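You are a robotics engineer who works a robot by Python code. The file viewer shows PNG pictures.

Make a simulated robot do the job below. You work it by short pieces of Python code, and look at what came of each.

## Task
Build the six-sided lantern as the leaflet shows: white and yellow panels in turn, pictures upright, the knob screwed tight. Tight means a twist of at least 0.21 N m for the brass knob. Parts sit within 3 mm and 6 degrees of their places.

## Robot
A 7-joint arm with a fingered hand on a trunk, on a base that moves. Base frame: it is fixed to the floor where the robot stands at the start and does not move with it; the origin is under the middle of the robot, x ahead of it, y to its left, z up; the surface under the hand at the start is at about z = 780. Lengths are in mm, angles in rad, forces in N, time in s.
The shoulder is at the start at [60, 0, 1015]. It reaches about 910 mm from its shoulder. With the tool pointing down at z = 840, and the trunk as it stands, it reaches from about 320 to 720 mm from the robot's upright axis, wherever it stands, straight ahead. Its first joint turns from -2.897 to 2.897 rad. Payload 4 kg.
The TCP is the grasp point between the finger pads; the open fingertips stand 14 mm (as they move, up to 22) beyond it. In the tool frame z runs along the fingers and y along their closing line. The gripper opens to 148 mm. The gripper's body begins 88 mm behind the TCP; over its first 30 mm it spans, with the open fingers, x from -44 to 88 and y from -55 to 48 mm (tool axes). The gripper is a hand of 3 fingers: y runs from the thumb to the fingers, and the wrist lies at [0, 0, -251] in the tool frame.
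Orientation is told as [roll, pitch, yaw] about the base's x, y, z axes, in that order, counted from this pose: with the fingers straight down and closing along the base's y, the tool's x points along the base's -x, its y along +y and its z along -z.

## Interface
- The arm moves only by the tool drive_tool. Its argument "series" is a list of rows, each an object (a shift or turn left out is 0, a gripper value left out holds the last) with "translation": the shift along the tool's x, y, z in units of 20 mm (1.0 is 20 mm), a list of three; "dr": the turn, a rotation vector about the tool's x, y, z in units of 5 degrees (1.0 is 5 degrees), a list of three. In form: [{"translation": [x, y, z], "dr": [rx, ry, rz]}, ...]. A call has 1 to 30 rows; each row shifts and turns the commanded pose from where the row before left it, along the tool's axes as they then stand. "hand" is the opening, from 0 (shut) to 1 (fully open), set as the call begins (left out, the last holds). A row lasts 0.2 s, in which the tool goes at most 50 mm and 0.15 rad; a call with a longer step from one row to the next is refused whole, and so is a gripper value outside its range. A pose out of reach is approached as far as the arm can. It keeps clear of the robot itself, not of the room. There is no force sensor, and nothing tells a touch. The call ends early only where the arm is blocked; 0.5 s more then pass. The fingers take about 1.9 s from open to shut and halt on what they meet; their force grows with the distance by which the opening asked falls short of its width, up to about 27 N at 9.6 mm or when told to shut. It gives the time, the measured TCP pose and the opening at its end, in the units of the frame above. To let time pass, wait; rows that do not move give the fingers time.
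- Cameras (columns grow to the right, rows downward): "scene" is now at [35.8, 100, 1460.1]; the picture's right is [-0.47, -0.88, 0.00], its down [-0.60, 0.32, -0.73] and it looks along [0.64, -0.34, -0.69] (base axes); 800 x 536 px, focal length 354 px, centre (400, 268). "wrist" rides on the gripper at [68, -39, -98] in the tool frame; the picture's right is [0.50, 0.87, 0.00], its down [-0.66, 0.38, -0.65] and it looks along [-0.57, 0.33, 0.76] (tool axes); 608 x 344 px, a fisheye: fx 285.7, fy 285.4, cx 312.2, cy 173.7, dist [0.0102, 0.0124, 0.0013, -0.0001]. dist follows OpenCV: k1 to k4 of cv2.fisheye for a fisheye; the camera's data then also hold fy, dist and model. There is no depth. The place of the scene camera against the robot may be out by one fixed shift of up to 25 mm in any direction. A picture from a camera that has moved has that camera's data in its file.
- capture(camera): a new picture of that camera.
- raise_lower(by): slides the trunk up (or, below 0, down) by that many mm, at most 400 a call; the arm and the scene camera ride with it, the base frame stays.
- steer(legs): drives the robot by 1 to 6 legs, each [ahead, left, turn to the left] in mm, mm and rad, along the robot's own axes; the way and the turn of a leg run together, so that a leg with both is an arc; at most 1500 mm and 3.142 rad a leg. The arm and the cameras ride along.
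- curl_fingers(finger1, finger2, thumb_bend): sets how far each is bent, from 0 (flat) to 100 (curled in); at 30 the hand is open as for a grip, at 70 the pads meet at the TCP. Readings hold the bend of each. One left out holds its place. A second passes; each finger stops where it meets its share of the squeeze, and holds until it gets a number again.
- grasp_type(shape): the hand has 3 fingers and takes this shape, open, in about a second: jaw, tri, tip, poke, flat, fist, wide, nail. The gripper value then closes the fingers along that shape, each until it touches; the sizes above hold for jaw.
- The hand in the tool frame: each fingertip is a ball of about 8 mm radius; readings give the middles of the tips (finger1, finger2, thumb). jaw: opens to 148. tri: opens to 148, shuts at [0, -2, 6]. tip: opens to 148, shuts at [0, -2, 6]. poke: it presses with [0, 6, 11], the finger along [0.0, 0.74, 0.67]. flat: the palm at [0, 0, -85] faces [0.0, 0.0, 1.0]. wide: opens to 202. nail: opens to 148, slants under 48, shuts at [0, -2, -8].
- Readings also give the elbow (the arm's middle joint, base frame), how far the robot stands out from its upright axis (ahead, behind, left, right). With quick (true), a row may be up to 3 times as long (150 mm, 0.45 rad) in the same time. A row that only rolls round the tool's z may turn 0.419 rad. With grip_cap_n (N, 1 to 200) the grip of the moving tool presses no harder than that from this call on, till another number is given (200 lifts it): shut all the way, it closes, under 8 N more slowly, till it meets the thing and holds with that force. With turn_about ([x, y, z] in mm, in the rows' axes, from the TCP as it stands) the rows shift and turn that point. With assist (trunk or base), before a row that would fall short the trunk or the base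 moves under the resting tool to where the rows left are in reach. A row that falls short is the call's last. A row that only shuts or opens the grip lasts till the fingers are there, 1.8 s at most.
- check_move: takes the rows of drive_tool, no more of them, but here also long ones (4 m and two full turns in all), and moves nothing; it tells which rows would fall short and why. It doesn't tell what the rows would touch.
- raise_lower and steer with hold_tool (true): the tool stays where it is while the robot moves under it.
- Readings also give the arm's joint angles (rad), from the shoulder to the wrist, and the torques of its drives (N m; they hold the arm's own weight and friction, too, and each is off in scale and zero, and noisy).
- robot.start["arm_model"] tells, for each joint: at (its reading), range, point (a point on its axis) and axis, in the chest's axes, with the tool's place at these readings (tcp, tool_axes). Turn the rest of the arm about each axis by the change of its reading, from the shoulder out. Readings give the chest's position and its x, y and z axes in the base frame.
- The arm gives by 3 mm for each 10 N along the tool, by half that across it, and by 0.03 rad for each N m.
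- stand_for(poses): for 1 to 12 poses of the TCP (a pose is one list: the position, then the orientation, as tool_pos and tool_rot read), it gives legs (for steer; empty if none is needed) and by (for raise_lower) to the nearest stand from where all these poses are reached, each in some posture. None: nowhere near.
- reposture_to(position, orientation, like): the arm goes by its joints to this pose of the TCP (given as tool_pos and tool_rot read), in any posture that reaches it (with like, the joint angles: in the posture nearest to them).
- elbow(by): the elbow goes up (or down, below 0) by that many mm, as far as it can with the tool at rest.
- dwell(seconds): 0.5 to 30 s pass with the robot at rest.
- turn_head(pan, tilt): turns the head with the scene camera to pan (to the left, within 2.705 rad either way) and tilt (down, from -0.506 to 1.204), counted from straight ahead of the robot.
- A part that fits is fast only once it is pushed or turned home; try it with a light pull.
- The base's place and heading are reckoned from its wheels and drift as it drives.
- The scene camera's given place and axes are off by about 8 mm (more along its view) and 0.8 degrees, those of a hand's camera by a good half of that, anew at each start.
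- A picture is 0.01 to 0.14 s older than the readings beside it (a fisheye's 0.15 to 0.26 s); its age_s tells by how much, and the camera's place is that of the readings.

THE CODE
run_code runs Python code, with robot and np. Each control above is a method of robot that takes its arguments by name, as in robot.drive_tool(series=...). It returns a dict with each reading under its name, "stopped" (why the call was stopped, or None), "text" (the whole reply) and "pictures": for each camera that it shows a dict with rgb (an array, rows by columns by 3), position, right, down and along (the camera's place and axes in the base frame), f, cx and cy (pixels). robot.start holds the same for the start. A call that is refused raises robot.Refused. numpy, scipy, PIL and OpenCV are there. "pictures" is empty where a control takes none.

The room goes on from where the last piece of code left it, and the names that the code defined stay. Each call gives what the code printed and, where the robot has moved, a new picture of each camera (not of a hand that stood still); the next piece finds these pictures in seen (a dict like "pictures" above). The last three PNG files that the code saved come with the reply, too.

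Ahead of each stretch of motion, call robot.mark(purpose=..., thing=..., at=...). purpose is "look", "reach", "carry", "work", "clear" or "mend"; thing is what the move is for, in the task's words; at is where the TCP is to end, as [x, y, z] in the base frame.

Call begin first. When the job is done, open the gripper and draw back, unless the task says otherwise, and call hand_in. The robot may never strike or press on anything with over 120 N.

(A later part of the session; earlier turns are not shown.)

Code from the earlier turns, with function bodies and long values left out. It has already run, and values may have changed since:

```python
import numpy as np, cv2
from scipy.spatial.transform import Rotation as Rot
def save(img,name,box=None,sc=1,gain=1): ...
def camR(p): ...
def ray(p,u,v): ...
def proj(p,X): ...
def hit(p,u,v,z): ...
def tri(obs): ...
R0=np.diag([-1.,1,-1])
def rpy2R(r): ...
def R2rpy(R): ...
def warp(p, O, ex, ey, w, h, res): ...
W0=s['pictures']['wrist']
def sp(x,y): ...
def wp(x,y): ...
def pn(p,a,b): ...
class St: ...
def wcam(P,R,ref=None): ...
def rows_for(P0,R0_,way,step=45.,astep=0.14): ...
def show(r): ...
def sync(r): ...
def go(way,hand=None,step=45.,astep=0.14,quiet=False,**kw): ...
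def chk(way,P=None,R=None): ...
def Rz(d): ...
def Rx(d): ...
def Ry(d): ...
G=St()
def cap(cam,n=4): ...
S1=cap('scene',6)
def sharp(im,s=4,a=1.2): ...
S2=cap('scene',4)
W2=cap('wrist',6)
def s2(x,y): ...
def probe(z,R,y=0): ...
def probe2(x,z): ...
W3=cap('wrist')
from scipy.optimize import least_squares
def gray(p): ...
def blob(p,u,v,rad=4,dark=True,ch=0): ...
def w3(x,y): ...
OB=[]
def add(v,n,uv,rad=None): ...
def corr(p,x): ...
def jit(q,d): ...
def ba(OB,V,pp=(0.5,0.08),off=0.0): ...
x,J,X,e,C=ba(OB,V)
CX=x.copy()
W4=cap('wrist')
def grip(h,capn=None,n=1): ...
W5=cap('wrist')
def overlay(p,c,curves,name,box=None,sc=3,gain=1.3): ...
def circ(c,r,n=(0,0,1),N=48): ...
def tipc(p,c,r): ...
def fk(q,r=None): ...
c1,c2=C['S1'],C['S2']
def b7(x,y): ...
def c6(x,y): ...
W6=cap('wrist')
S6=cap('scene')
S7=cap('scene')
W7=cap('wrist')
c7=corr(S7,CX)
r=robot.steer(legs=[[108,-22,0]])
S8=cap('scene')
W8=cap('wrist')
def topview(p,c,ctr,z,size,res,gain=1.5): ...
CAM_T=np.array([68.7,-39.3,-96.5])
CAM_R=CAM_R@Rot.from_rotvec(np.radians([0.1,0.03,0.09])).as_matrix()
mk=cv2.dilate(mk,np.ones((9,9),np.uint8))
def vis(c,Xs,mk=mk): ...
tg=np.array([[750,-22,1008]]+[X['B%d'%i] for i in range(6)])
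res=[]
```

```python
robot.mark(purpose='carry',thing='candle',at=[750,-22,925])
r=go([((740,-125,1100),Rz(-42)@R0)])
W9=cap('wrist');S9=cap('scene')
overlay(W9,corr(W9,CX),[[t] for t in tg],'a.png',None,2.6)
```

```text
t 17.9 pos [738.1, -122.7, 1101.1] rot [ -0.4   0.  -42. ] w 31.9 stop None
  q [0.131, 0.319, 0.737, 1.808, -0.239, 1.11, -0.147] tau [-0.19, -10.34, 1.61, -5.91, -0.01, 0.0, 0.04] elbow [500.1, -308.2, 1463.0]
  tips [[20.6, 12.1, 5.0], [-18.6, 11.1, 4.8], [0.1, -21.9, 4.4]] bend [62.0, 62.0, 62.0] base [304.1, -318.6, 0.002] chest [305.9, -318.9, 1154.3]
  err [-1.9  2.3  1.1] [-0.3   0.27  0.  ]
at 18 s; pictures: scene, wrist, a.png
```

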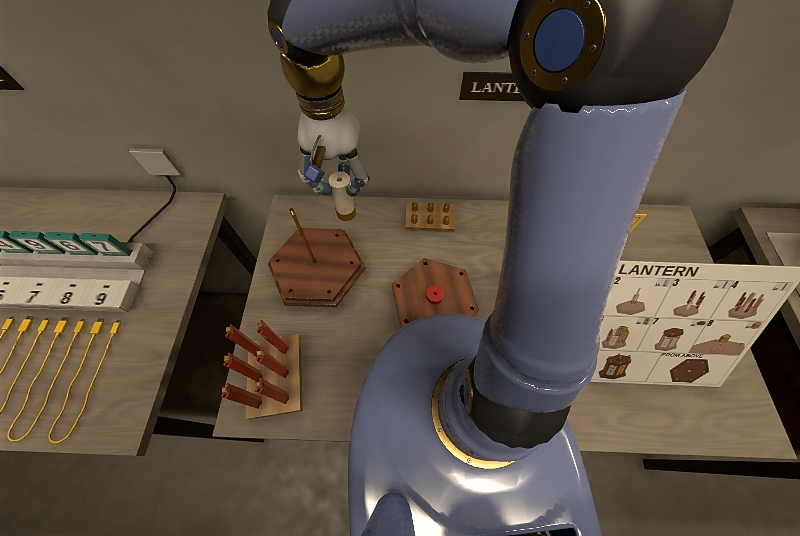

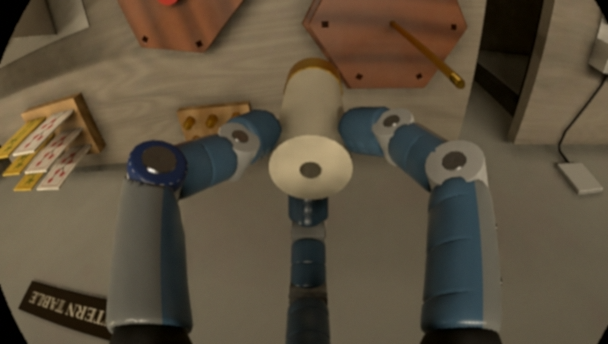

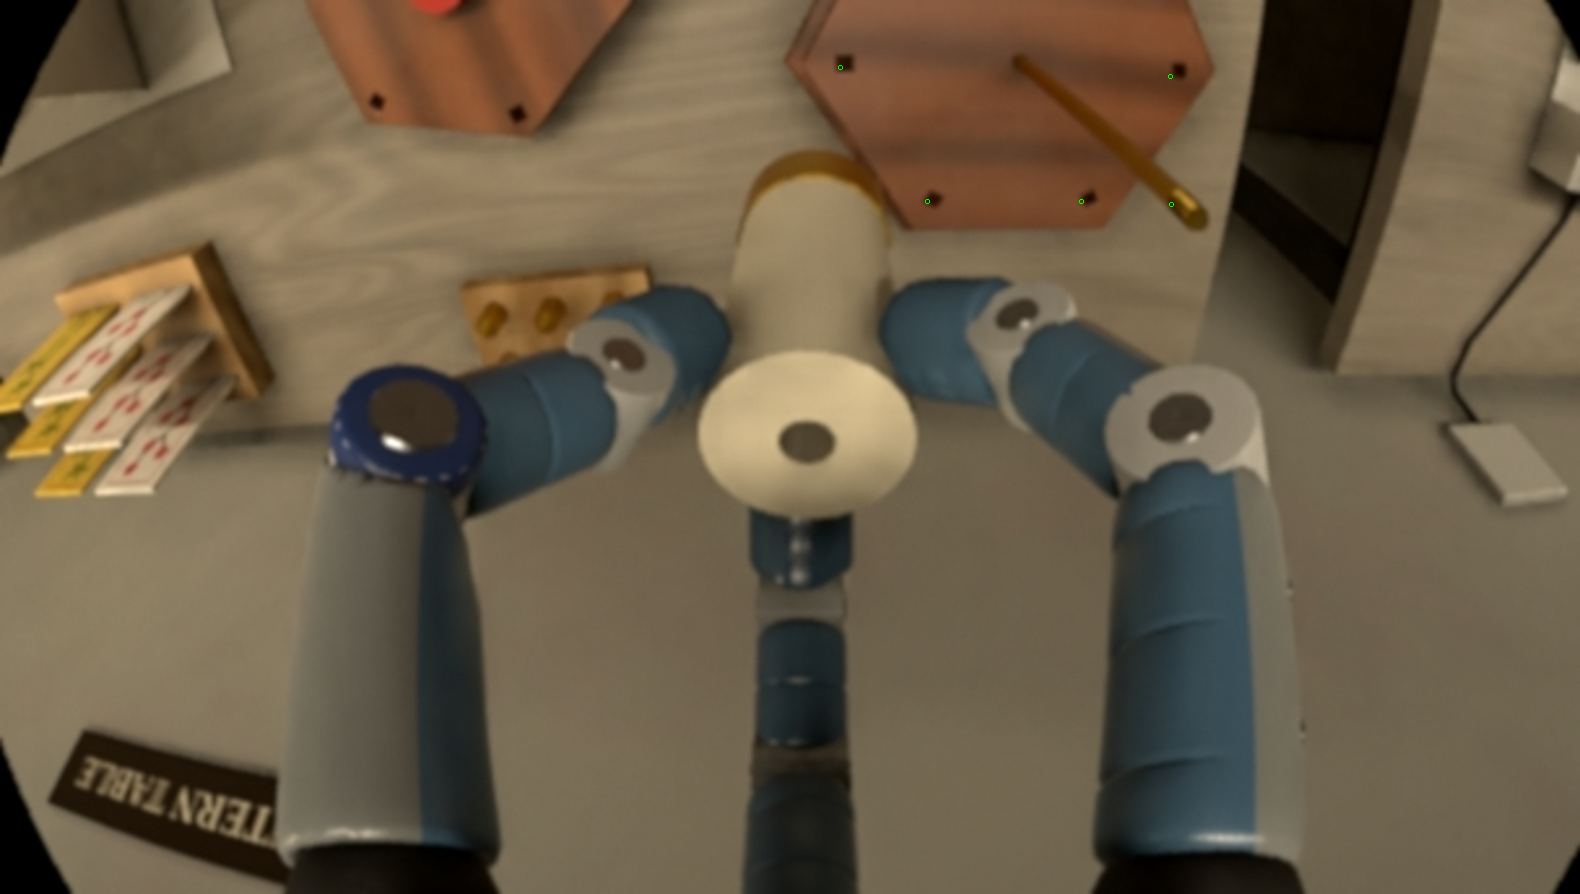

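```python
W6['stand']=0;S6['stand']=0
for p in (W0,W2,W3,W4,S1,S2): p['stand']=0
W7['stand']=1;S7['stand']=1
for p in (W8,S8,W9,S9): p['stand']=2
V=dict(W0=W0,W2=W2,W3=W3,W4=W4,W6=W6,W7=W7,W8=W8,W9=W9,S1=S1,S2=S2,S6=S6,S7=S7,S8=S8)
def basecam(p):
    # average of the picture's own pose and the pose from the tool reading
    if p.get('model')!='fisheye' or 'tp' not in p: return p
    q=dict(p);c=wcam(p['tp'],p['tR']);q['position']=(p['position']+c['position'])/2
    M=Rot.from_matrix([camR(p),camR(c)]).mean().as_matrix();q['right'],q['down'],q['along']=M.T;return q
def corr(p,x):
    q=dict(basecam(p));M=camR(q)
    if p.get('model')=='fisheye':
        q['position']=q['position']+M@x[0:3];M2=M@Rot.from_rotvec(np.radians(x[3:6])).as_matrix()
    else:
        q['position']=q['position']+x[6:9]+(M@x[12:15] if len(x)>12 else 0);M2=M@Rot.from_rotvec(np.radians(x[9:12])).as_matrix()
    q['right'],q['down'],q['along']=M2.T
    return q
def drift(q,d):
    q=dict(q);Rr=Rz(d[2]);o=np.array([650,-150,0.]);q['position']=Rr@(q['position']-o)+o+[d[0],d[1],0];q['right'],q['down'],q['along']=(Rr@camR(q)).T;return q
def hexp(h,i,r=90.): a=np.radians(h[3]+60*i);return np.array([h[0]+r*np.cos(a),h[1]+r*np.sin(a),h[2]])
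REF=2
def ba2(OB,V,free0,pp=(0.45,0.07),x0=None):
    vs=sorted({o[0] for o in OB});fn=sorted({o[1] for o in OB if not(o[1][0] in 'BL' and o[1][1:].isdigit())})
    sts=sorted({V[v]['stand'] for v in vs}-{REF})
    pri=np.array([3,3,4,.4,.4,.4,15,15,15,.7,.7,.7,6,6,9]);nx=15
    Bc={v:basecam(V[v]) for v in vs}
    for v in vs: Bc[v]={k:w for k,w in Bc[v].items() if k not in('rgb','tp')}
    idx={v:[i for i,o in enumerate(OB) if o[0]==v] for v in vs};UV=np.array([o[2:4] for o in OB]);SG=np.array([o[4] if len(o)>4 else 0.25 for o in OB])
    def f(z,full=False):
        x=z[:nx];k=nx;hb=z[k:k+4];hl=z[k+4:k+8];k+=8
        D=z[k:k+3*len(sts)].reshape(-1,3);k+=3*len(sts);J=z[k:k+6*len(vs)].reshape(-1,6);k+=6*len(vs);F=z[k:].reshape(-1,3)
        Pn=dict(zip(fn,F));Pn.update({'B%d'%i:hexp(hb,i) for i in range(6)});Pn.update({'L%d'%i:hexp(hl,i) for i in range(6)})
        e=np.zeros((len(OB),2));C={}
        for i,v in enumerate(vs):
            c=jit(corr(Bc[v],x),J[i])
            if V[v]['stand']!=REF: c=drift(c,D[sts.index(V[v]['stand'])])
            C[v]=c;e[idx[v]]=proj(c,np.array([Pn[OB[j][1]] for j in idx[v]]))-UV[idx[v]]
        if full: return dict(x=x,hb=hb,hl=hl,D=dict(zip(sts,D)),J=dict(zip(vs,J)),X=Pn,e=e,C=C)
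        return np.r_[(e/SG[:,None]).ravel(),x/pri,(J/np.array([pp[0]]*3+[pp[1]]*3)).ravel(),(D/[10,10,1]).ravel()]
    z0=np.r_[np.zeros(nx) if x0 is None else x0,HB,HL,np.zeros(3*len(sts)+6*len(vs)),np.array([free0[n] for n in fn]).ravel()]
    o=least_squares(f,z0,loss='soft_l1',x_scale='jac');R_=f(o.x,True)
    cov=np.linalg.pinv(o.jac.T@o.jac);R_['sd']=np.sqrt(np.diag(cov));return R_
HB=np.array([750,-22.5,810.5,-158.2]);HL=np.array([632.1,-298.7,803.3,-174.5])
OB=[o for o in OB if o[1]!='rod']
def auto(v,names,rad,c=None,XX=None):
    c=c or corr(V[v],CX);XX=XX or X
    for n in names:
        u0=proj(c,XX[n]);uv=blob(V[v],*u0,rad+1);uv=blob(V[v],*uv,rad);OB.append((v,n,*uv))
        if np.hypot(*(np.array(uv)-u0))>4: print('far',v,n,np.array(uv)-u0)
auto('W4',['L0','L5','hub','B0','B5','B4'],4);OB.append(('W4','cand',310.83,168.73))
auto('W6',['L0','L1','L2','L3','L5','hub','B0','B3'],4)
auto('W7',['L0','L1','L2','L5','B2','B1'],6)
auto('W8',['L2','L3','L4','hub','B0','B5'],6)
auto('W9',['L3','L4','B1','B2','B3','B4'],6)
auto('S6',['B0','B1','B2','B3','B4','L0','L1','L2','hub'],3)
auto('S7',['B0','B1','B2','B3','B4','B5','L0','L1','L3','L4','L5','hub'],3)
auto('S8',['B0','B1','B2','B4','B5','L1','L2','L3','L4','hub'],3)
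R_=ba2(OB,V,X)
def rep(R_):
    print('x',R_['x'],'\nsd',R_['sd'][:23]);print('hb',R_['hb'],'hl',R_['hl'],R_['D'])
    print({k:v.round(1).tolist() for k,v in R_['X'].items() if not(k[0] in 'BL' and k[1:].isdigit())})
    print('rms',np.sqrt((R_['e']**2).mean()),[(o[0],o[1],e.round(1).tolist()) for o,e in zip(OB,R_['e']) if np.abs(e).max()>0.7])
rep(R_);print({k:v.round(2).tolist() for k,v in R_['J'].items()})
cs=[]
for v in ('W9','W8','S8','W6'):
    hb=R_['hb'];top=np.array([hb[0],hb[1],1015]);c=R_['C'][v];u=proj(c,top-[0,0,10]);bx=(int(u[0])-25,int(u[1])-25,int(u[0])+25,int(u[1])+25)
    cs.append(np.array(overlay(V[v],c,[np.array([hb[:3],top])]+[circ([hb[0],hb[1],z],3.2) for z in (1005,1015)],None,bx,9,1.6)))
save(np.hstack(cs),'a.png')
```

```text
far W9 L4 [-8.01  9.68]
far W9 B4 [ 4.12 -2.03]
x [  0.48   0.98   1.88  -0.24   0.12  -0.01  -0.3  -11.08   2.24   0.5    0.16   0.13  -2.12   5.01   0.61] 
sd [1.61 2.57 3.12 0.08 0.11 0.13 3.14 5.38 6.5  0.09 0.12 0.14 4.81 4.08 4.77 1.56 1.46 3.85 0.18 1.31 1.67 3.82 0.18]
hb [ 750.95  -18.79  811.08 -157.81] hl [ 634.03 -296.68  803.36 -174.08] {0: array([-1.85,  0.39,  0.23]), 1: array([-0.14, -0.26,  0.02])}
{'cand': [409.6, -55.4, 872.0], 'hub': [634.2, -296.4, 821.6]}
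rms 0.974120555869442 [('W0', 'B4', [0.9, -0.7]), ('W4', 'B4', [0.1, -0.7]), ('W9', 'L3', [0.0, 1.3]), ('W9', 'L4', [9.5, -11.0])]
{'S1': [0.04, -0.03, -0.07, -0.01, 0.01, -0.01], 'S2': [0.09, 0.02, 0.01, -0.0, -0.04, -0.01], 'S6': [0.08, -0.01, 0.01, 0.01, -0.03, -0.0], 'S7': [-0.08, 0.06, 0.05, 0.02, 0.01, 0.01], 'S8': [-0.13, -0.04, -0.0, -0.01, 0.06, 0.0], 'W0': [0.01, -0.11, 0.16, 0.01, -0.03, -0.02], 'W3': [0.06, -0.12, 0.34, 0.06, -0.06, 0.14], 'W4': [-0.21, 1.36, 0.22, -0.01, 0.06, 0.01], 'W6': [-0.09, -0.19, -0.12, -0.01, 0.04, -0.02], 'W7': [0.08, -0.06, -0.12, -0.0, 0.01, -0.01], 'W8': [0.12, 0.07, -0.03, 0.01, -0.01, -0.08], 'W9': [0.01, -0.03, -0.58, -0.03, 0.01, 0.03]}
at 18 s; pictures: a.png
```

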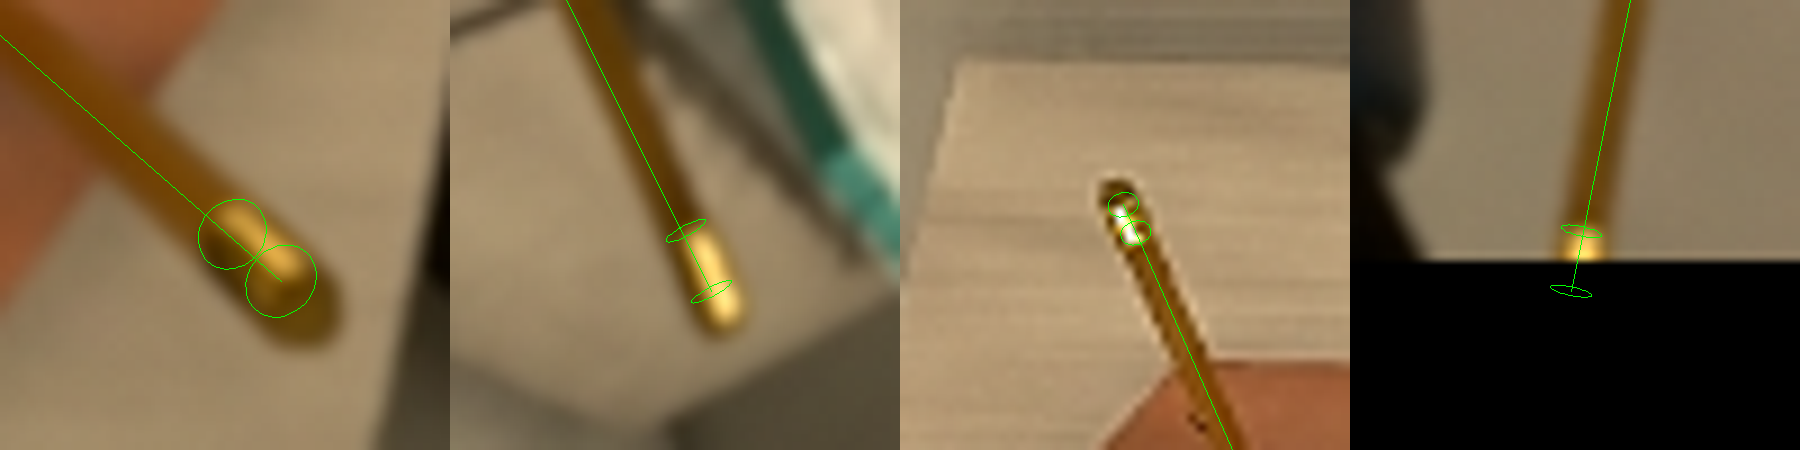

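```python
OB=[o for o in OB if o[:2]!=('W9','L4')]
X=R_['X'];CX=R_['x'];HB=R_['hb'];HL=R_['hl']
for v,(a,b) in dict(W9=(304,313),W8=(721-450,316),S8=(1117-900,197)).items():
    u=proj(R_['C'][v],np.array([HB[0],HB[1],1005]));OB.append((v,'rodtip',int(u[0])-25+a/9-.5,int(u[1])-25+b/9-.5,0.35))
X['rodtip']=np.array([HB[0],HB[1],1018.])
R_=ba2(OB,V,X,x0=CX);rep(R_);X=R_['X'];CX=R_['x'];HB=R_['hb'];HL=R_['hl']
from scipy.ndimage import map_coordinates
def edgefind(img,uv,nn,w=3.0):
    ts=np.arange(-w,w+0.01,0.25);P_=uv[:,None,:]+ts[None,:,None]*nn[:,None,:]
    def smp(d): 
        Q=P_+d*nn[:,None,:];return np.stack([map_coordinates(img[:,:,k],[Q[...,1],Q[...,0]],order=1,mode='nearest') for k in range(img.shape[2])],-1)
    g=np.linalg.norm(smp(0.75)-smp(-0.75),axis=-1);i=np.clip(g.argmax(1),1,len(ts)-2);k=np.arange(len(uv))
    a,b,c=g[k,i-1],g[k,i],g[k,i+1];d=np.clip(0.5*(a-c)/np.minimum(a-2*b+c,-1e-6),-1,1)
    ok=(g.argmax(1)>0)&(g.argmax(1)<len(ts)-1)
    return ts[i]+0.25*d,b*ok
def edgefit(views,model,p0,sig,iters=4,w=(4,3,2,2),gmin=4,feat=None):
    # model(p,cam)-> (points Nx3, tangents Nx3)
    p=np.array(p0,float);p0=np.array(p0,float)
    for it in range(iters):
        dat=[]
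        for img,c in views:
            Xs,Ts=model(p,c);uv=proj(c,Xs);t=proj(c,Xs+0.1*Ts)-uv;t/=np.linalg.norm(t,axis=1)[:,None];nn=np.stack([-t[:,1],t[:,0]],1)
            d,g=edgefind(img,uv,nn,w[min(it,len(w)-1)]);dat.append((c,uv+d[:,None]*nn,nn,(g>gmin)*1.0))
        def f(q): return np.r_[np.concatenate([((proj(c,model(q,c)[0])-m)*nn).sum(1)*wt/0.3 for c,m,nn,wt in dat]),(q-p0)/sig]
        o=least_squares(f,p,loss='cauchy');p=o.x
    e=f(p)[:-len(p)]*0.3
    return p,np.sqrt(np.diag(np.linalg.pinv(o.jac.T@o.jac))),np.median(np.abs(e[e!=0])),int((e!=0).sum())
def toolcam(x): return corr(wcam(np.zeros(3),np.eye(3)),x)
def candle(p,c):
    top=p[0:3];ax=np.array([p[3],p[4],90.]);ax/=np.linalg.norm(ax);R1=p[5]
    e1=top-c['position'];e1-=ax*(e1@ax);D=np.linalg.norm(e1);e1/=-D;e2=np.cross(ax,e1);Xs=[];Ts=[]
    def arc(ct,r,a0,a1,n):
        for t in np.radians(np.linspace(a0,a1,n)): Xs.append(ct+r*(np.cos(t)*e1+np.sin(t)*e2));Ts.append(-np.sin(t)*e1+np.cos(t)*e2)
    arc(top,R1,0,350,36);arc(top,p[6],0,340,18);arc(top+ax*90,p[7],-55,55,14)
    for sg in (1,-1):
        t=sg*np.arccos(R1/D)
        for h in np.linspace(36,70,8): Xs.append(top+ax*h+R1*(np.cos(t)*e1+np.sin(t)*e2));Ts.append(ax)
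    return np.array(Xs),np.array(Ts)
tc=toolcam(CX)
for W in (W7,W8,W9):
    p,sd,e,n=edgefit([(W['rgb'],tc)],candle,[0.5,0.5,-1.5,0,0,18,4.5,19],np.array([3,3,3,3,3,.02,1,.3]));print(p,sd,e,n)
CP=p
overlay(W9,tc,[[a] for a in candle(p,tc)[0]],'a.png',(240,40,380,210),7)
```

```text
x [  0.34   1.28   2.36  -0.29   0.15  -0.01   0.39 -10.96   1.93   0.49   0.13   0.15  -1.86   4.74   0.37] 
sd [1.59 2.7  3.28 0.08 0.11 0.13 3.16 5.31 6.55 0.09 0.12 0.14 4.74 4.03 4.74 1.61 1.43 4.06 0.19 1.39 1.63 4.03 0.18]
hb [ 751.71  -18.58  811.22 -157.85] hl [ 634.6  -296.26  803.3  -174.13] {0: array([-1.72,  0.35,  0.18]), 1: array([-0.05, -0.2 , -0.03])}
{'cand': [410.4, -54.9, 872.0], 'hub': [634.8, -296.0, 821.5], 'rodtip': [752.3, -18.4, 1018.9]}
rms 0.17008419864121926 [('W0', 'B4', [0.9, -0.7]), ('W4', 'B4', [0.1, -0.8])]
[ 2.   -0.56  0.94  5.71 -3.98 18.    3.22 19.  ] [1.17 1.23 3.93 3.22 1.81 0.02 0.11 0.3 ] 0.1775798727483598 13
[ 0.64  3.5  -1.99  2.76 -0.87 18.    5.11 19.05] [0.57 0.64 1.97 0.34 0.42 0.02 0.13 0.31] 0.5898817178876402 20
[ 0.6   0.36 -1.58 -0.01  0.01 18.    4.5  19.  ] [2.57 2.02 2.73 3.   2.99 0.02 1.   0.3 ] 0.0007355521557220052 1
at 18 s; pictures: a.png
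```

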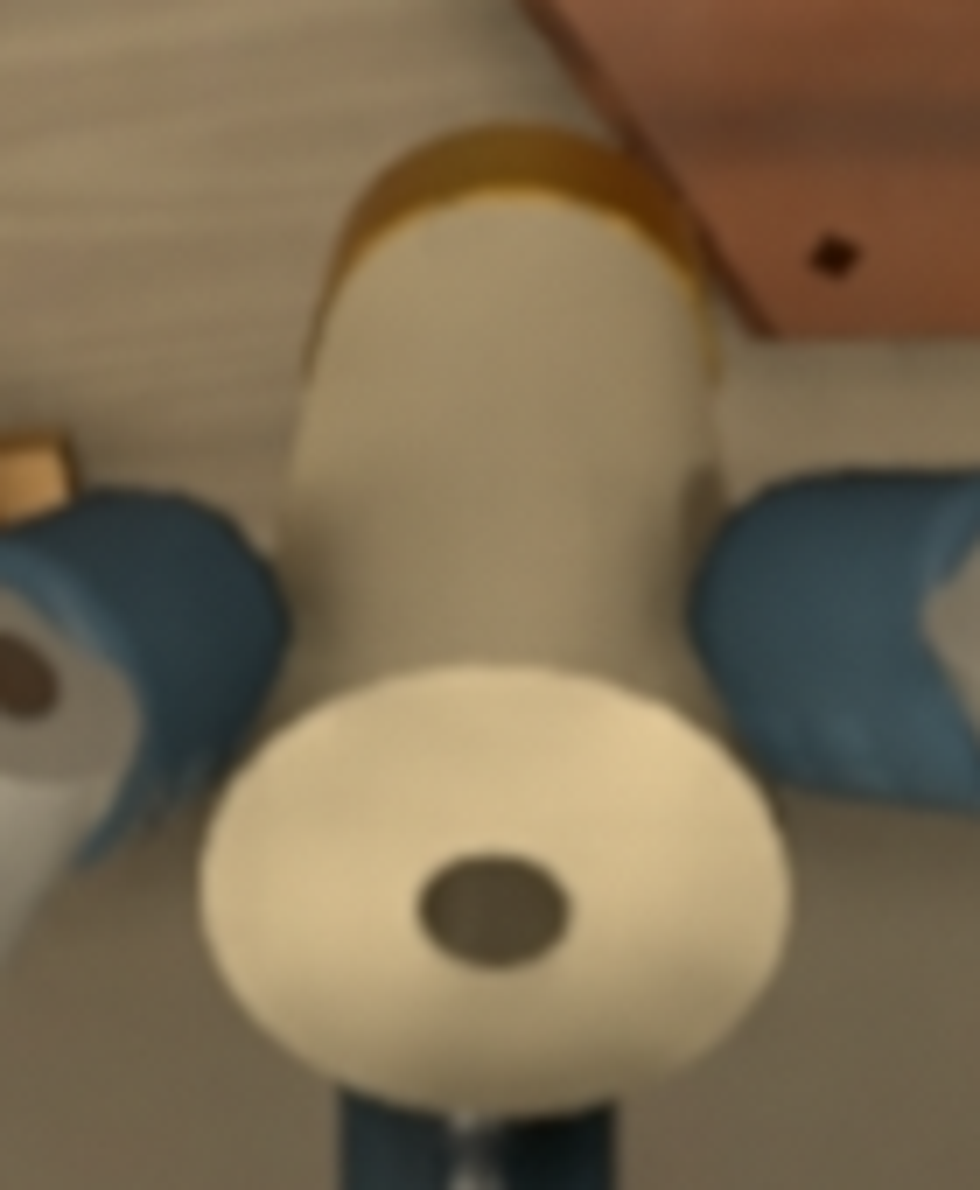

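```python
WI={k:W0[k] for k in ('f','fy','cx','cy','dist','model')}
def wcam(P,R):
    c=dict(WI);c['position']=np.asarray(P)+R@CAM_T; M=R@CAM_R
    c['right'],c['down'],c['along']=M[:,0],M[:,1],M[:,2]
    return c
tc=toolcam(CX)
for W in (W5,W7,W8,W9):
    p,sd,e,n=edgefit([(W['rgb'],tc)],candle,[0.5,0.5,-1.5,0,0,18,4.5,19],np.array([3,3,3,3,3,.02,1,.3]));print(p,sd,e,n)
CP=p
overlay(W9,tc,[[a] for a in candle(p,tc)[0]],'a.png',(240,40,380,210),7)
```

```text
[-0.21  0.23 -4.2   0.29  0.31 17.54  4.39 18.85] [0.75 0.43 1.03 0.34 0.16 0.21 0.07 0.38] 0.13267968494502097 80
[-1.72  1.18 -2.6   0.65  1.2  18.    4.51 19.97] [0.15 0.09 0.2  0.32 0.16 0.02 0.04 0.34] 0.13891503782965642 81
[ 2.36 -1.13 -8.13 -0.09  1.56 16.86  4.25 17.9 ] [1.03 0.59 1.4  0.31 0.19 0.28 0.08 0.55] 0.10998802336069682 84
[-1.91  1.18 -2.61  0.9   1.46 18.    4.58 20.13] [0.14 0.09 0.2  0.33 0.18 0.02 0.04 0.35] 0.12890967099713013 80
at 18 s; pictures: a.png
```

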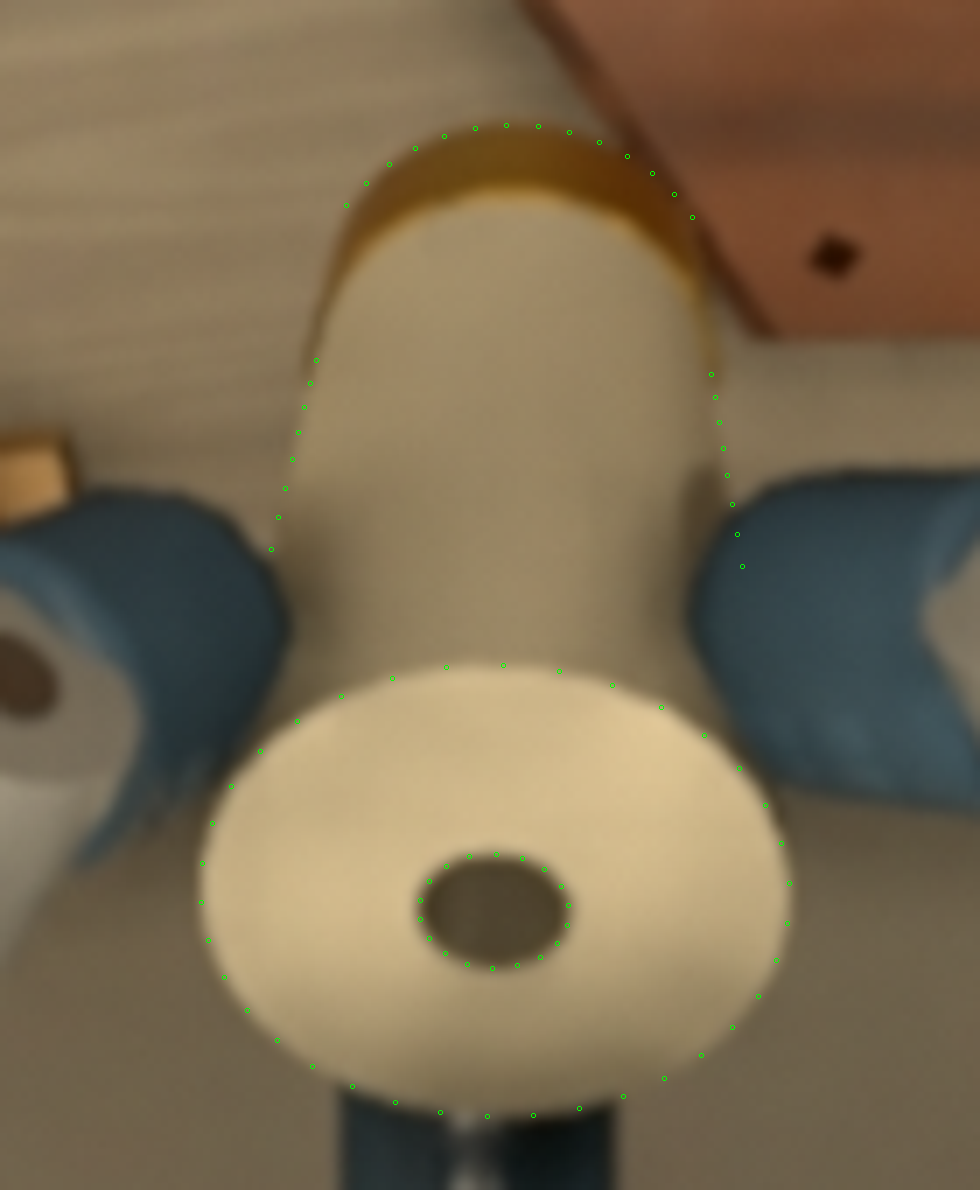

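```python
cb=np.array([-2.1,2.2,88.4]);Rc=Rz(-42)@R0
tgt=np.array([752.2,-18.5,1031])-Rc@cb;print(tgt)
r=go([(tgt+[-2,-30,3],Rc),(tgt,Rc,15)])
W10=cap('wrist');S10=cap('scene');W10['stand']=2
c=corr(W10,CX);cs_=corr(S10,CX)
P_=W10['tp'];R_t=W10['tR'];print('bottom',P_+R_t@cb)
rod=np.array([[752,-18.5,811],[752.2,-18.5,1022]]);rod=np.linspace(*rod,10)
overlay(W10,c,[rod]+[[X['B%d'%i]] for i in range(6)],'a.png',(200,0,440,130),6)
overlay(S10,cs_,[rod,(circ(P_+R_t@cb,19.5),(0,255,255))],'b.png',(260,150,330,240),12)
```

```text
[ 749.17  -18.73 1119.4 ]
t 19.4 pos [747.8, -19.7, 1119.6] rot [ -0.2   0.2 -42.1] w 32.0 stop None
  q [-0.138, 0.51, 0.745, 1.504, -0.351, 1.267, 0.093] tau [0.06, -13.2, 2.84, -5.81, 0.16, -0.07, -0.05] elbow [547.8, -265.4, 1436.4]
  tips [[20.6, 12.1, 5.0], [-20.1, 9.9, 5.1], [0.1, -21.9, 4.4]] bend [62.0, 62.0, 62.0] base [304.1, -318.6, 0.002] chest [305.7, -318.9, 1154.3]
  err [-1.37 -0.97  0.2 ] [ 0.03  0.29 -0.11]
bottom [ 750.39  -19.44 1031.19]
at 19 s; pictures: scene, wrist, a.png, b.png
```

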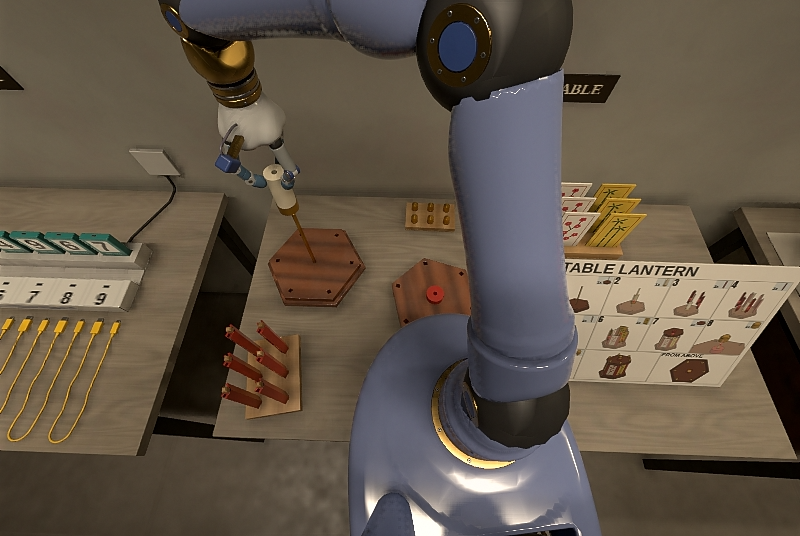

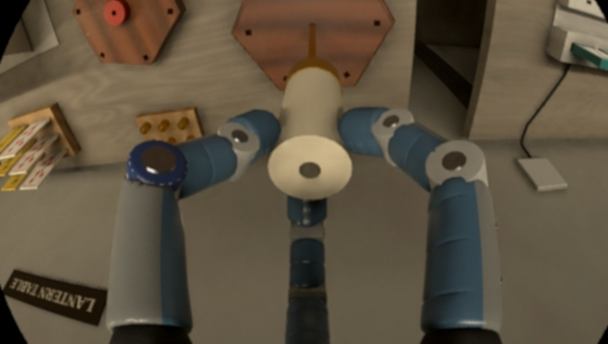

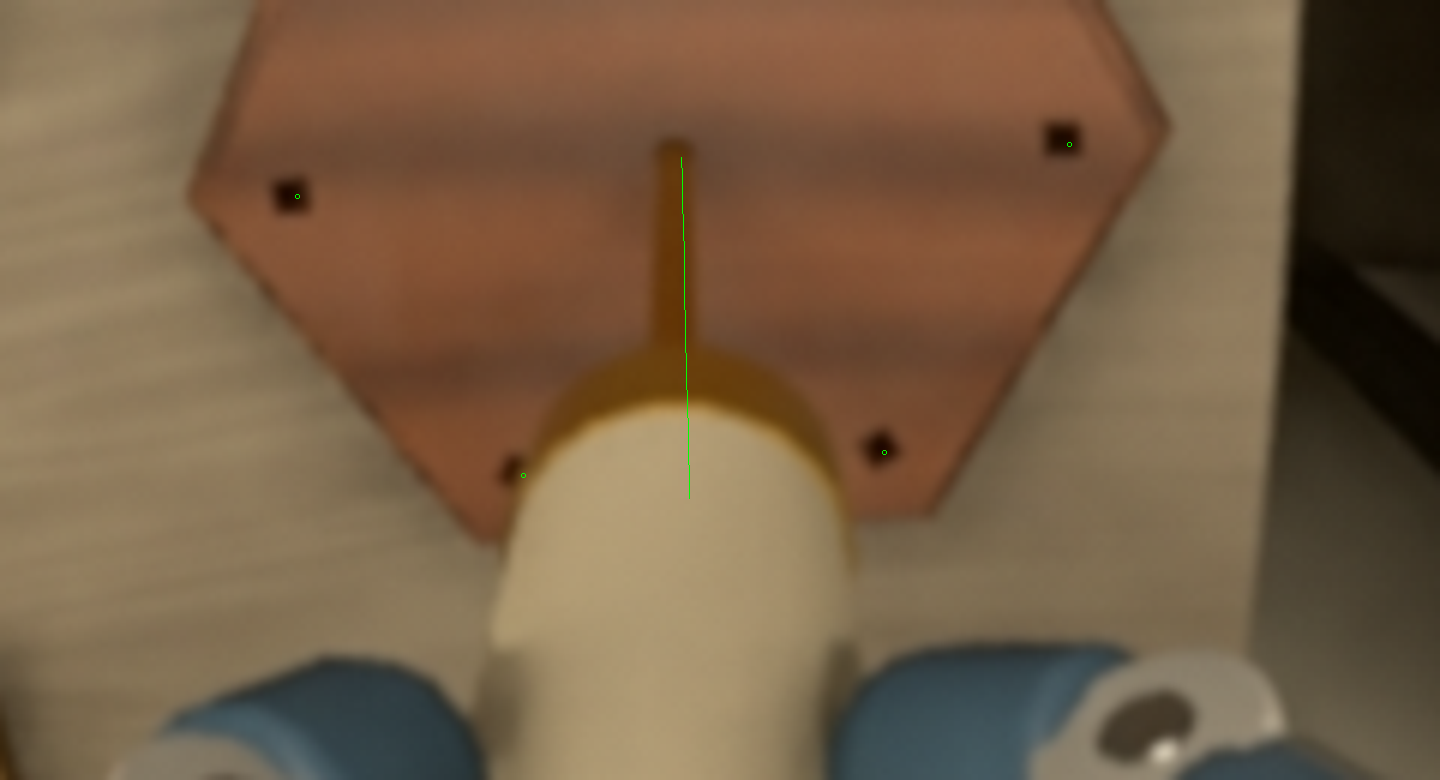

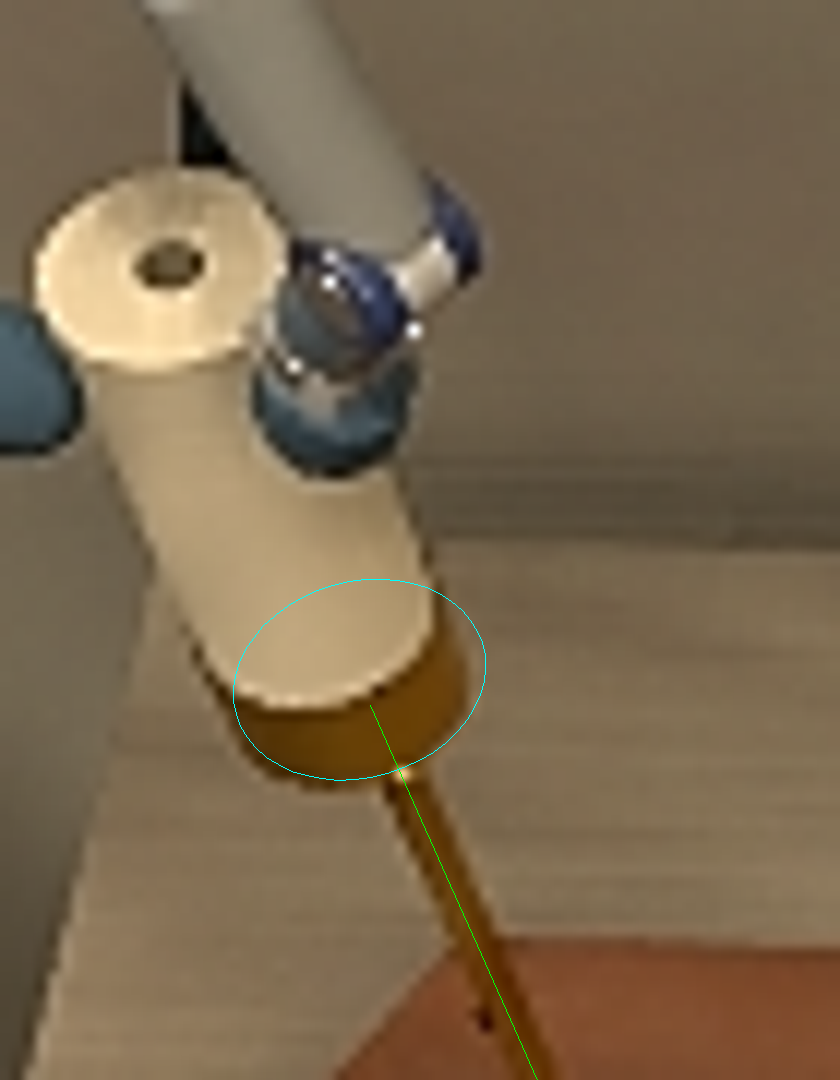

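```python
def edgefit(views,model,p0,sig,iters=5,w=(4,3,2,2),gmin=4,ret=False):
    p=np.array(p0,float);p0=np.array(p0,float);sig=np.array(sig,float)
    for it in range(iters):
        dat=[]
        for img,c in views:
            Xs,Ts=model(p,c);uv=proj(c,Xs);t=proj(c,Xs+0.1*Ts)-uv;t/=np.linalg.norm(t,axis=1)[:,None];nn=np.stack([-t[:,1],t[:,0]],1)
            d,g=edgefind(img,uv,nn,w[min(it,len(w)-1)]);dat.append((c,uv+d[:,None]*nn,nn,(g>gmin)*1.0))
        def res(q): return np.concatenate([((proj(c,model(q,c)[0])-m)*nn).sum(1)*wt for c,m,nn,wt in dat])
        for k in range(3):
            e=res(p);sc=[2,1,0.5][min(it,2)] if k or it else 3
            ww=1/np.sqrt(1+(e/sc)**2)/0.35
            o=least_squares(lambda q:np.r_[res(q)*ww,(q-p0)/sig],p);p=o.x
    e=res(p)
    return p,np.sqrt(np.diag(np.linalg.pinv(o.jac.T@o.jac))),round(float(np.median(np.abs(e[e!=0]))),2),int((e!=0).sum())
V['W10']=W10;S10['stand']=2;V['S10']=S10
auto('W10',['B1','B3','B4','L2','L3','L4','hub'],5);auto('S10',['B0','B1','B2','B4','B5','L3','L4','hub'],3)
R_=ba2(OB,V,X,x0=CX);rep(R_);X=R_['X'];CX=R_['x'];HB=R_['hb'];HL=R_['hl'];print(R_['J']['W10'],R_['J']['S10'])
cw,cs_=R_['C']['W10'],R_['C']['S10']
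def candle2(p,c):
    top=p[0:3];ax=np.array([p[3],p[4],-90.]);ax/=np.linalg.norm(ax);R1=p[5];Ln=p[8]
    e1=top-c['position'];e1-=ax*(e1@ax);D=np.linalg.norm(e1);e1/=-D;e2=np.cross(ax,e1);Xs=[];Ts=[];fish='dist' in c
    def arc(ct,r,a0,a1,n):
        for t in np.radians(np.linspace(a0,a1,n)): Xs.append(ct+r*(np.cos(t)*e1+np.sin(t)*e2));Ts.append(-np.sin(t)*e1+np.cos(t)*e2)
    arc(top,R1,0,350,36 if fish else 18);arc(top,p[6],0,340,18 if fish else 6);arc(top+ax*Ln,p[7],-55 if fish else -80,55 if fish else 80,14);arc(top+ax*(Ln-p[9]),R1,-50 if fish else -75,50 if fish else 75,14)
    for sg in (1,-1):
        t=sg*np.arccos(R1/D)
        for h in np.linspace(42,70,6): Xs.append(top+ax*h+R1*(np.cos(t)*e1+np.sin(t)*e2));Ts.append(ax)
    return np.array(Xs),np.array(Ts)
p,sd,e,n=edgefit([(W10['rgb'],cw),(S10['rgb'],cs_)],candle2,[749,-18.5,1121,0,0,18,4.5,19.5,90,14],[3,3,3,2,2,1,1,1,4,4]);print(p,sd,e,n,'bottom',p[:2]+p[3:5]*p[8]/90,p[2]-p[8]);CP=p
def rodm(p,c):
    Xs=[];Ts=[];ctr=np.array([p[0],p[1],0]);e1=c['position']-ctr;e1[2]=0;D=np.linalg.norm(e1);e1/=D;e2=np.cross([0,0,1],e1)
    for z in np.linspace(830,c['zmax'],14):
        for sg in(1,-1): Xs.append(ctr+[0,0,z]+sg*p[2]*e2);Ts.append([0,0,1.])
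    return np.array(Xs),np.array(Ts)
cw['zmax']=950;cs_['zmax']=990
pr,sd,e,n=edgefit([(W10['rgb'],cw),(S10['rgb'],cs_)],rodm,[752,-18.5,3.2],[3,3,1],w=(2,1.5,1.5));print('rod',pr,sd,e,n)
a=overlay(W10,cw,[[a] for a in candle2(p,cw)[0]]+[[a] for a in rodm(pr,cw)[0]],None,(250,10,370,210),5)
b=overlay(S10,cs_,[[a] for a in candle2(p,cs_)[0]]+[[a] for a in rodm(pr,cs_)[0]],None,(255,155,325,255),10)
save(np.hstack([np.array(a),np.array(b)]),'a.png')
```

```text
x [  0.82   0.61   1.35  -0.28   0.16  -0.03  -0.92 -11.45   2.43   0.47   0.12   0.11  -2.05   4.99   0.55] 
sd [1.52 2.42 2.93 0.08 0.1  0.12 3.06 5.32 6.4  0.09 0.11 0.13 4.79 4.05 4.75 1.36 1.34 3.64 0.16 1.18 1.54 3.62 0.16]
hb [ 750.2   -18.78  811.4  -157.77] hl [ 633.34 -296.54  803.49 -174.06] {0: array([-1.84,  0.12,  0.2 ]), 1: array([-0.03, -0.31, -0.01])}
{'cand': [409.0, -55.4, 872.2], 'hub': [633.6, -296.3, 821.7], 'rodtip': [750.8, -18.3, 1019.1]}
rms 0.1656193545412923 [('W0', 'B4', [0.9, -0.7]), ('W4', 'B4', [0.1, -0.8])]
[ 0.14  0.22  0.45 -0.   -0.03 -0.01] [-0.07  0.   -0.03 -0.01  0.03  0.01]
[ 747.22  -19.66 1125.18    0.54    1.74   17.55    4.44   17.91   97.07   19.72] [0.25 0.06 0.3  0.23 0.11 0.07 0.04 0.2  0.62 0.65] 0.2 155 bottom [747.8  -17.78] 1028.1145821967089
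rod [749.26 -19.07   3.59] [0.3  0.08 0.07] 0.13 56
at 19 s; pictures: a.png
```

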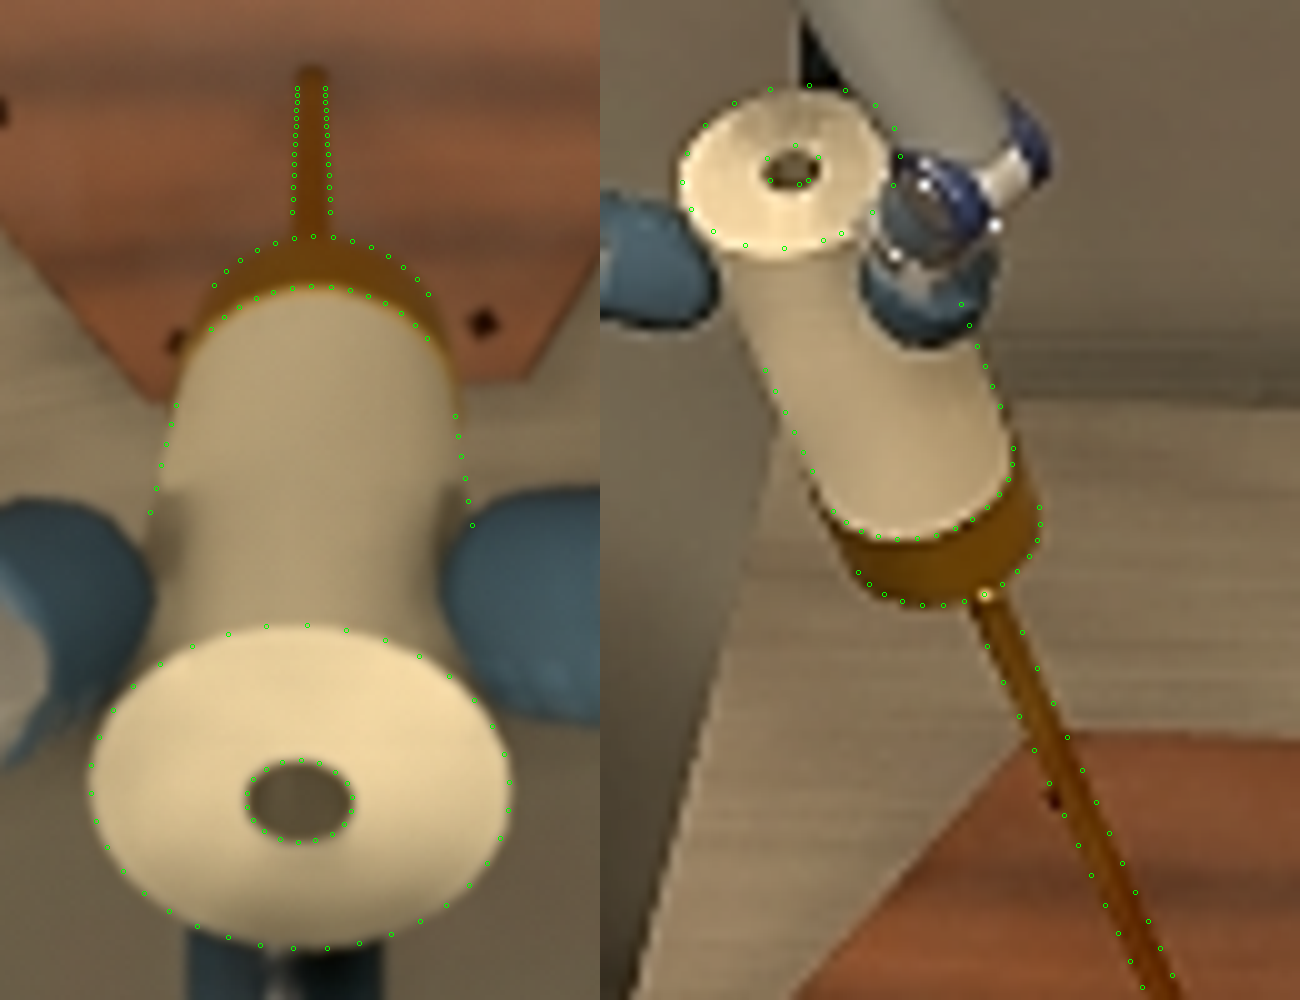

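```python
piv=G.P+[0,0,-91];Rn=Rx(-0.7)@G.R;Pn=piv+Rx(-0.7)@(G.P-piv)+[2.2,-1.1,0]
r=go([(Pn+[0,0,-3],Rn),(Pn+[0,0,-30],Rn,6)])
W=cap('wrist');S=cap('scene')
a=overlay(W,corr(W,CX),[],None,(250,10,370,210),5);b=overlay(S,cs_,[rod],None,(255,155,325,255),10)
save(np.hstack([np.array(a),np.array(b)]),'a.png')
```

```text
t 21.0 pos [752.0, -18.2, 1098.2] rot [  0.1  -0.6 -42.1] w 34.0 stop None
  q [-0.154, 0.532, 0.724, 1.538, -0.379, 1.211, 0.11] tau [-0.6, -4.63, 0.13, 0.05, 0.23, 0.25, -0.02] elbow [556.7, -261.4, 1428.3]
  tips [[20.0, 12.3, 3.9], [-18.4, 11.6, 5.1], [0.1, -21.9, 4.4]] bend [62.0, 63.0, 61.0] base [304.1, -318.6, 0.002] chest [306.1, -318.1, 1154.3]
  err [0.63 0.52 8.81] [ 0.36 -0.46 -0.05]
at 21 s; pictures: scene, wrist, a.png
```

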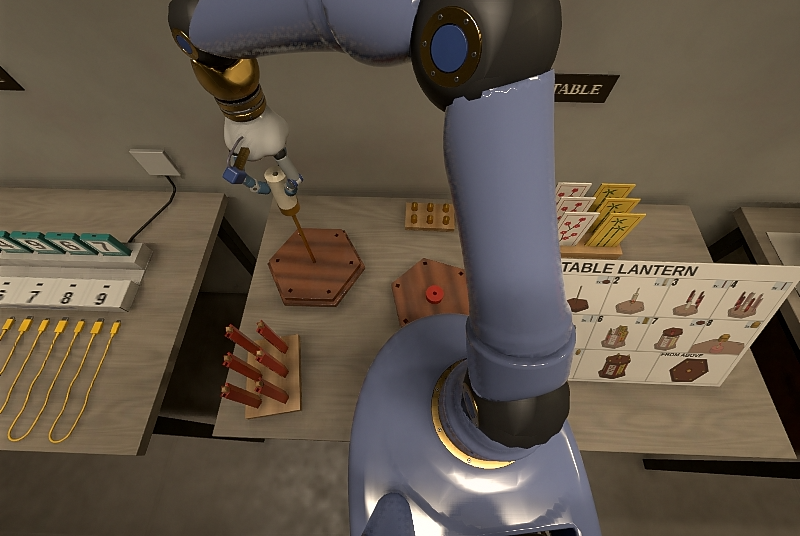

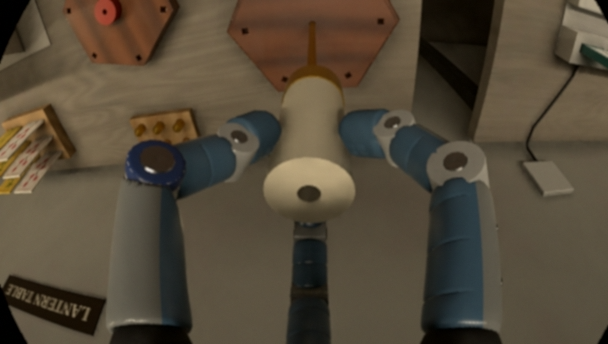

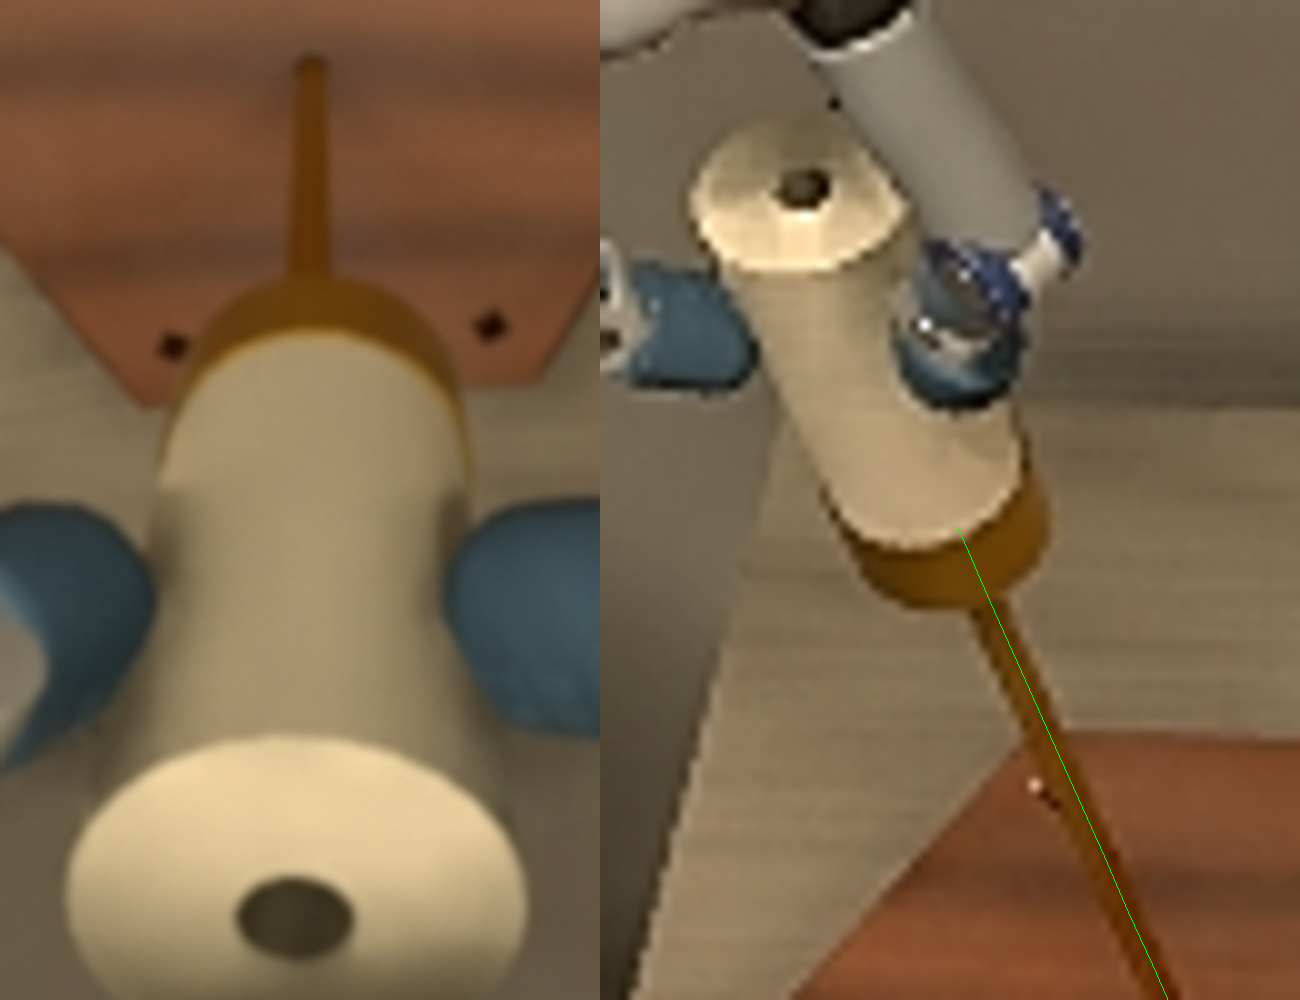

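```python
W11,S11=W,S;W11['stand']=2;S11['stand']=2
def refine_cam(p,names,rad,pp=(0.6,0.1),XX=None):
    XX=XX or X;c0=corr(p,CX);ob=[]
    for n in names:
        u0=proj(c0,XX[n]);uv=blob(p,*u0,rad+1);uv=blob(p,*uv,rad);ob.append(uv)
    ob=np.array(ob);Xs=np.array([XX[n] for n in names])
    o=least_squares(lambda d:np.r_[(proj(jit(c0,d),Xs)-ob).ravel()/0.2,d/np.array([pp[0]]*3+[pp[1]]*3)],np.zeros(6),loss='soft_l1')
    c=jit(c0,o.x);c['d']=o.x;c['res']=(proj(c,Xs)-ob);return c
cw=refine_cam(W11,['B1','B2','B3','B4','L2','L3','L4','hub'],5);cs_=refine_cam(S11,['B0','B1','B2','B4','B5','L3','L4','hub'],3)
print(cw['d'],np.abs(cw['res']).max(),cs_['d'],np.abs(cs_['res']).max())
p,sd,e,n=edgefit([(W11['rgb'],cw),(S11['rgb'],cs_)],candle2,[750.5,-19,1121,0,0,17.55,4.44,17.9,97,19.7],[3,3,3,2,2,.05,.05,.1,.3,.3]);print(p,sd,e,n,'bottom',p[:2]+p[3:5]*p[8]/90,p[2]-p[8])
cw['zmax']=950;cs_['zmax']=990
pr,sd,e,n=edgefit([(W11['rgb'],cw),(S11['rgb'],cs_)],rodm,[752,-18.5,3.2],[3,3,1],w=(2,1.5,1.5));print('rod',pr,sd,e,n)
a=overlay(W11,cw,[[a] for a in candle2(p,cw)[0]]+[[a] for a in rodm(pr,cw)[0]],None,(250,10,370,230),5)
b=overlay(S11,cs_,[[a] for a in candle2(p,cs_)[0]]+[[a] for a in rodm(pr,cs_)[0]],None,(255,155,325,265),10)
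save(np.hstack([np.array(a),np.array(b)]),'a.png')
save(np.hstack([np.array(overlay(W9,c,[],None,(435,55,475,95),18,1.8)),np.array(overlay(W8,c,[],None,(522,272,562,312),18,1.8))]),'b.png')
```

```text
[-0.32 -0.05  0.74 -0.1   0.04 -0.12] 0.13797353638949517 [-0.11 -0.05  0.14 -0.02  0.02  0.01] 0.24927149552951278
[ 750.52  -18.6  1116.89    2.08    1.09   17.6     4.46   17.97   97.03   19.77] [0.16 0.05 0.17 0.15 0.09 0.04 0.03 0.08 0.23 0.22] 0.15 147 bottom [752.76 -17.42] 1019.8613667019299
rod [750.17 -18.61   3.64] [0.28 0.08 0.06] 0.13 56
at 21 s; pictures: a.png, b.png
```

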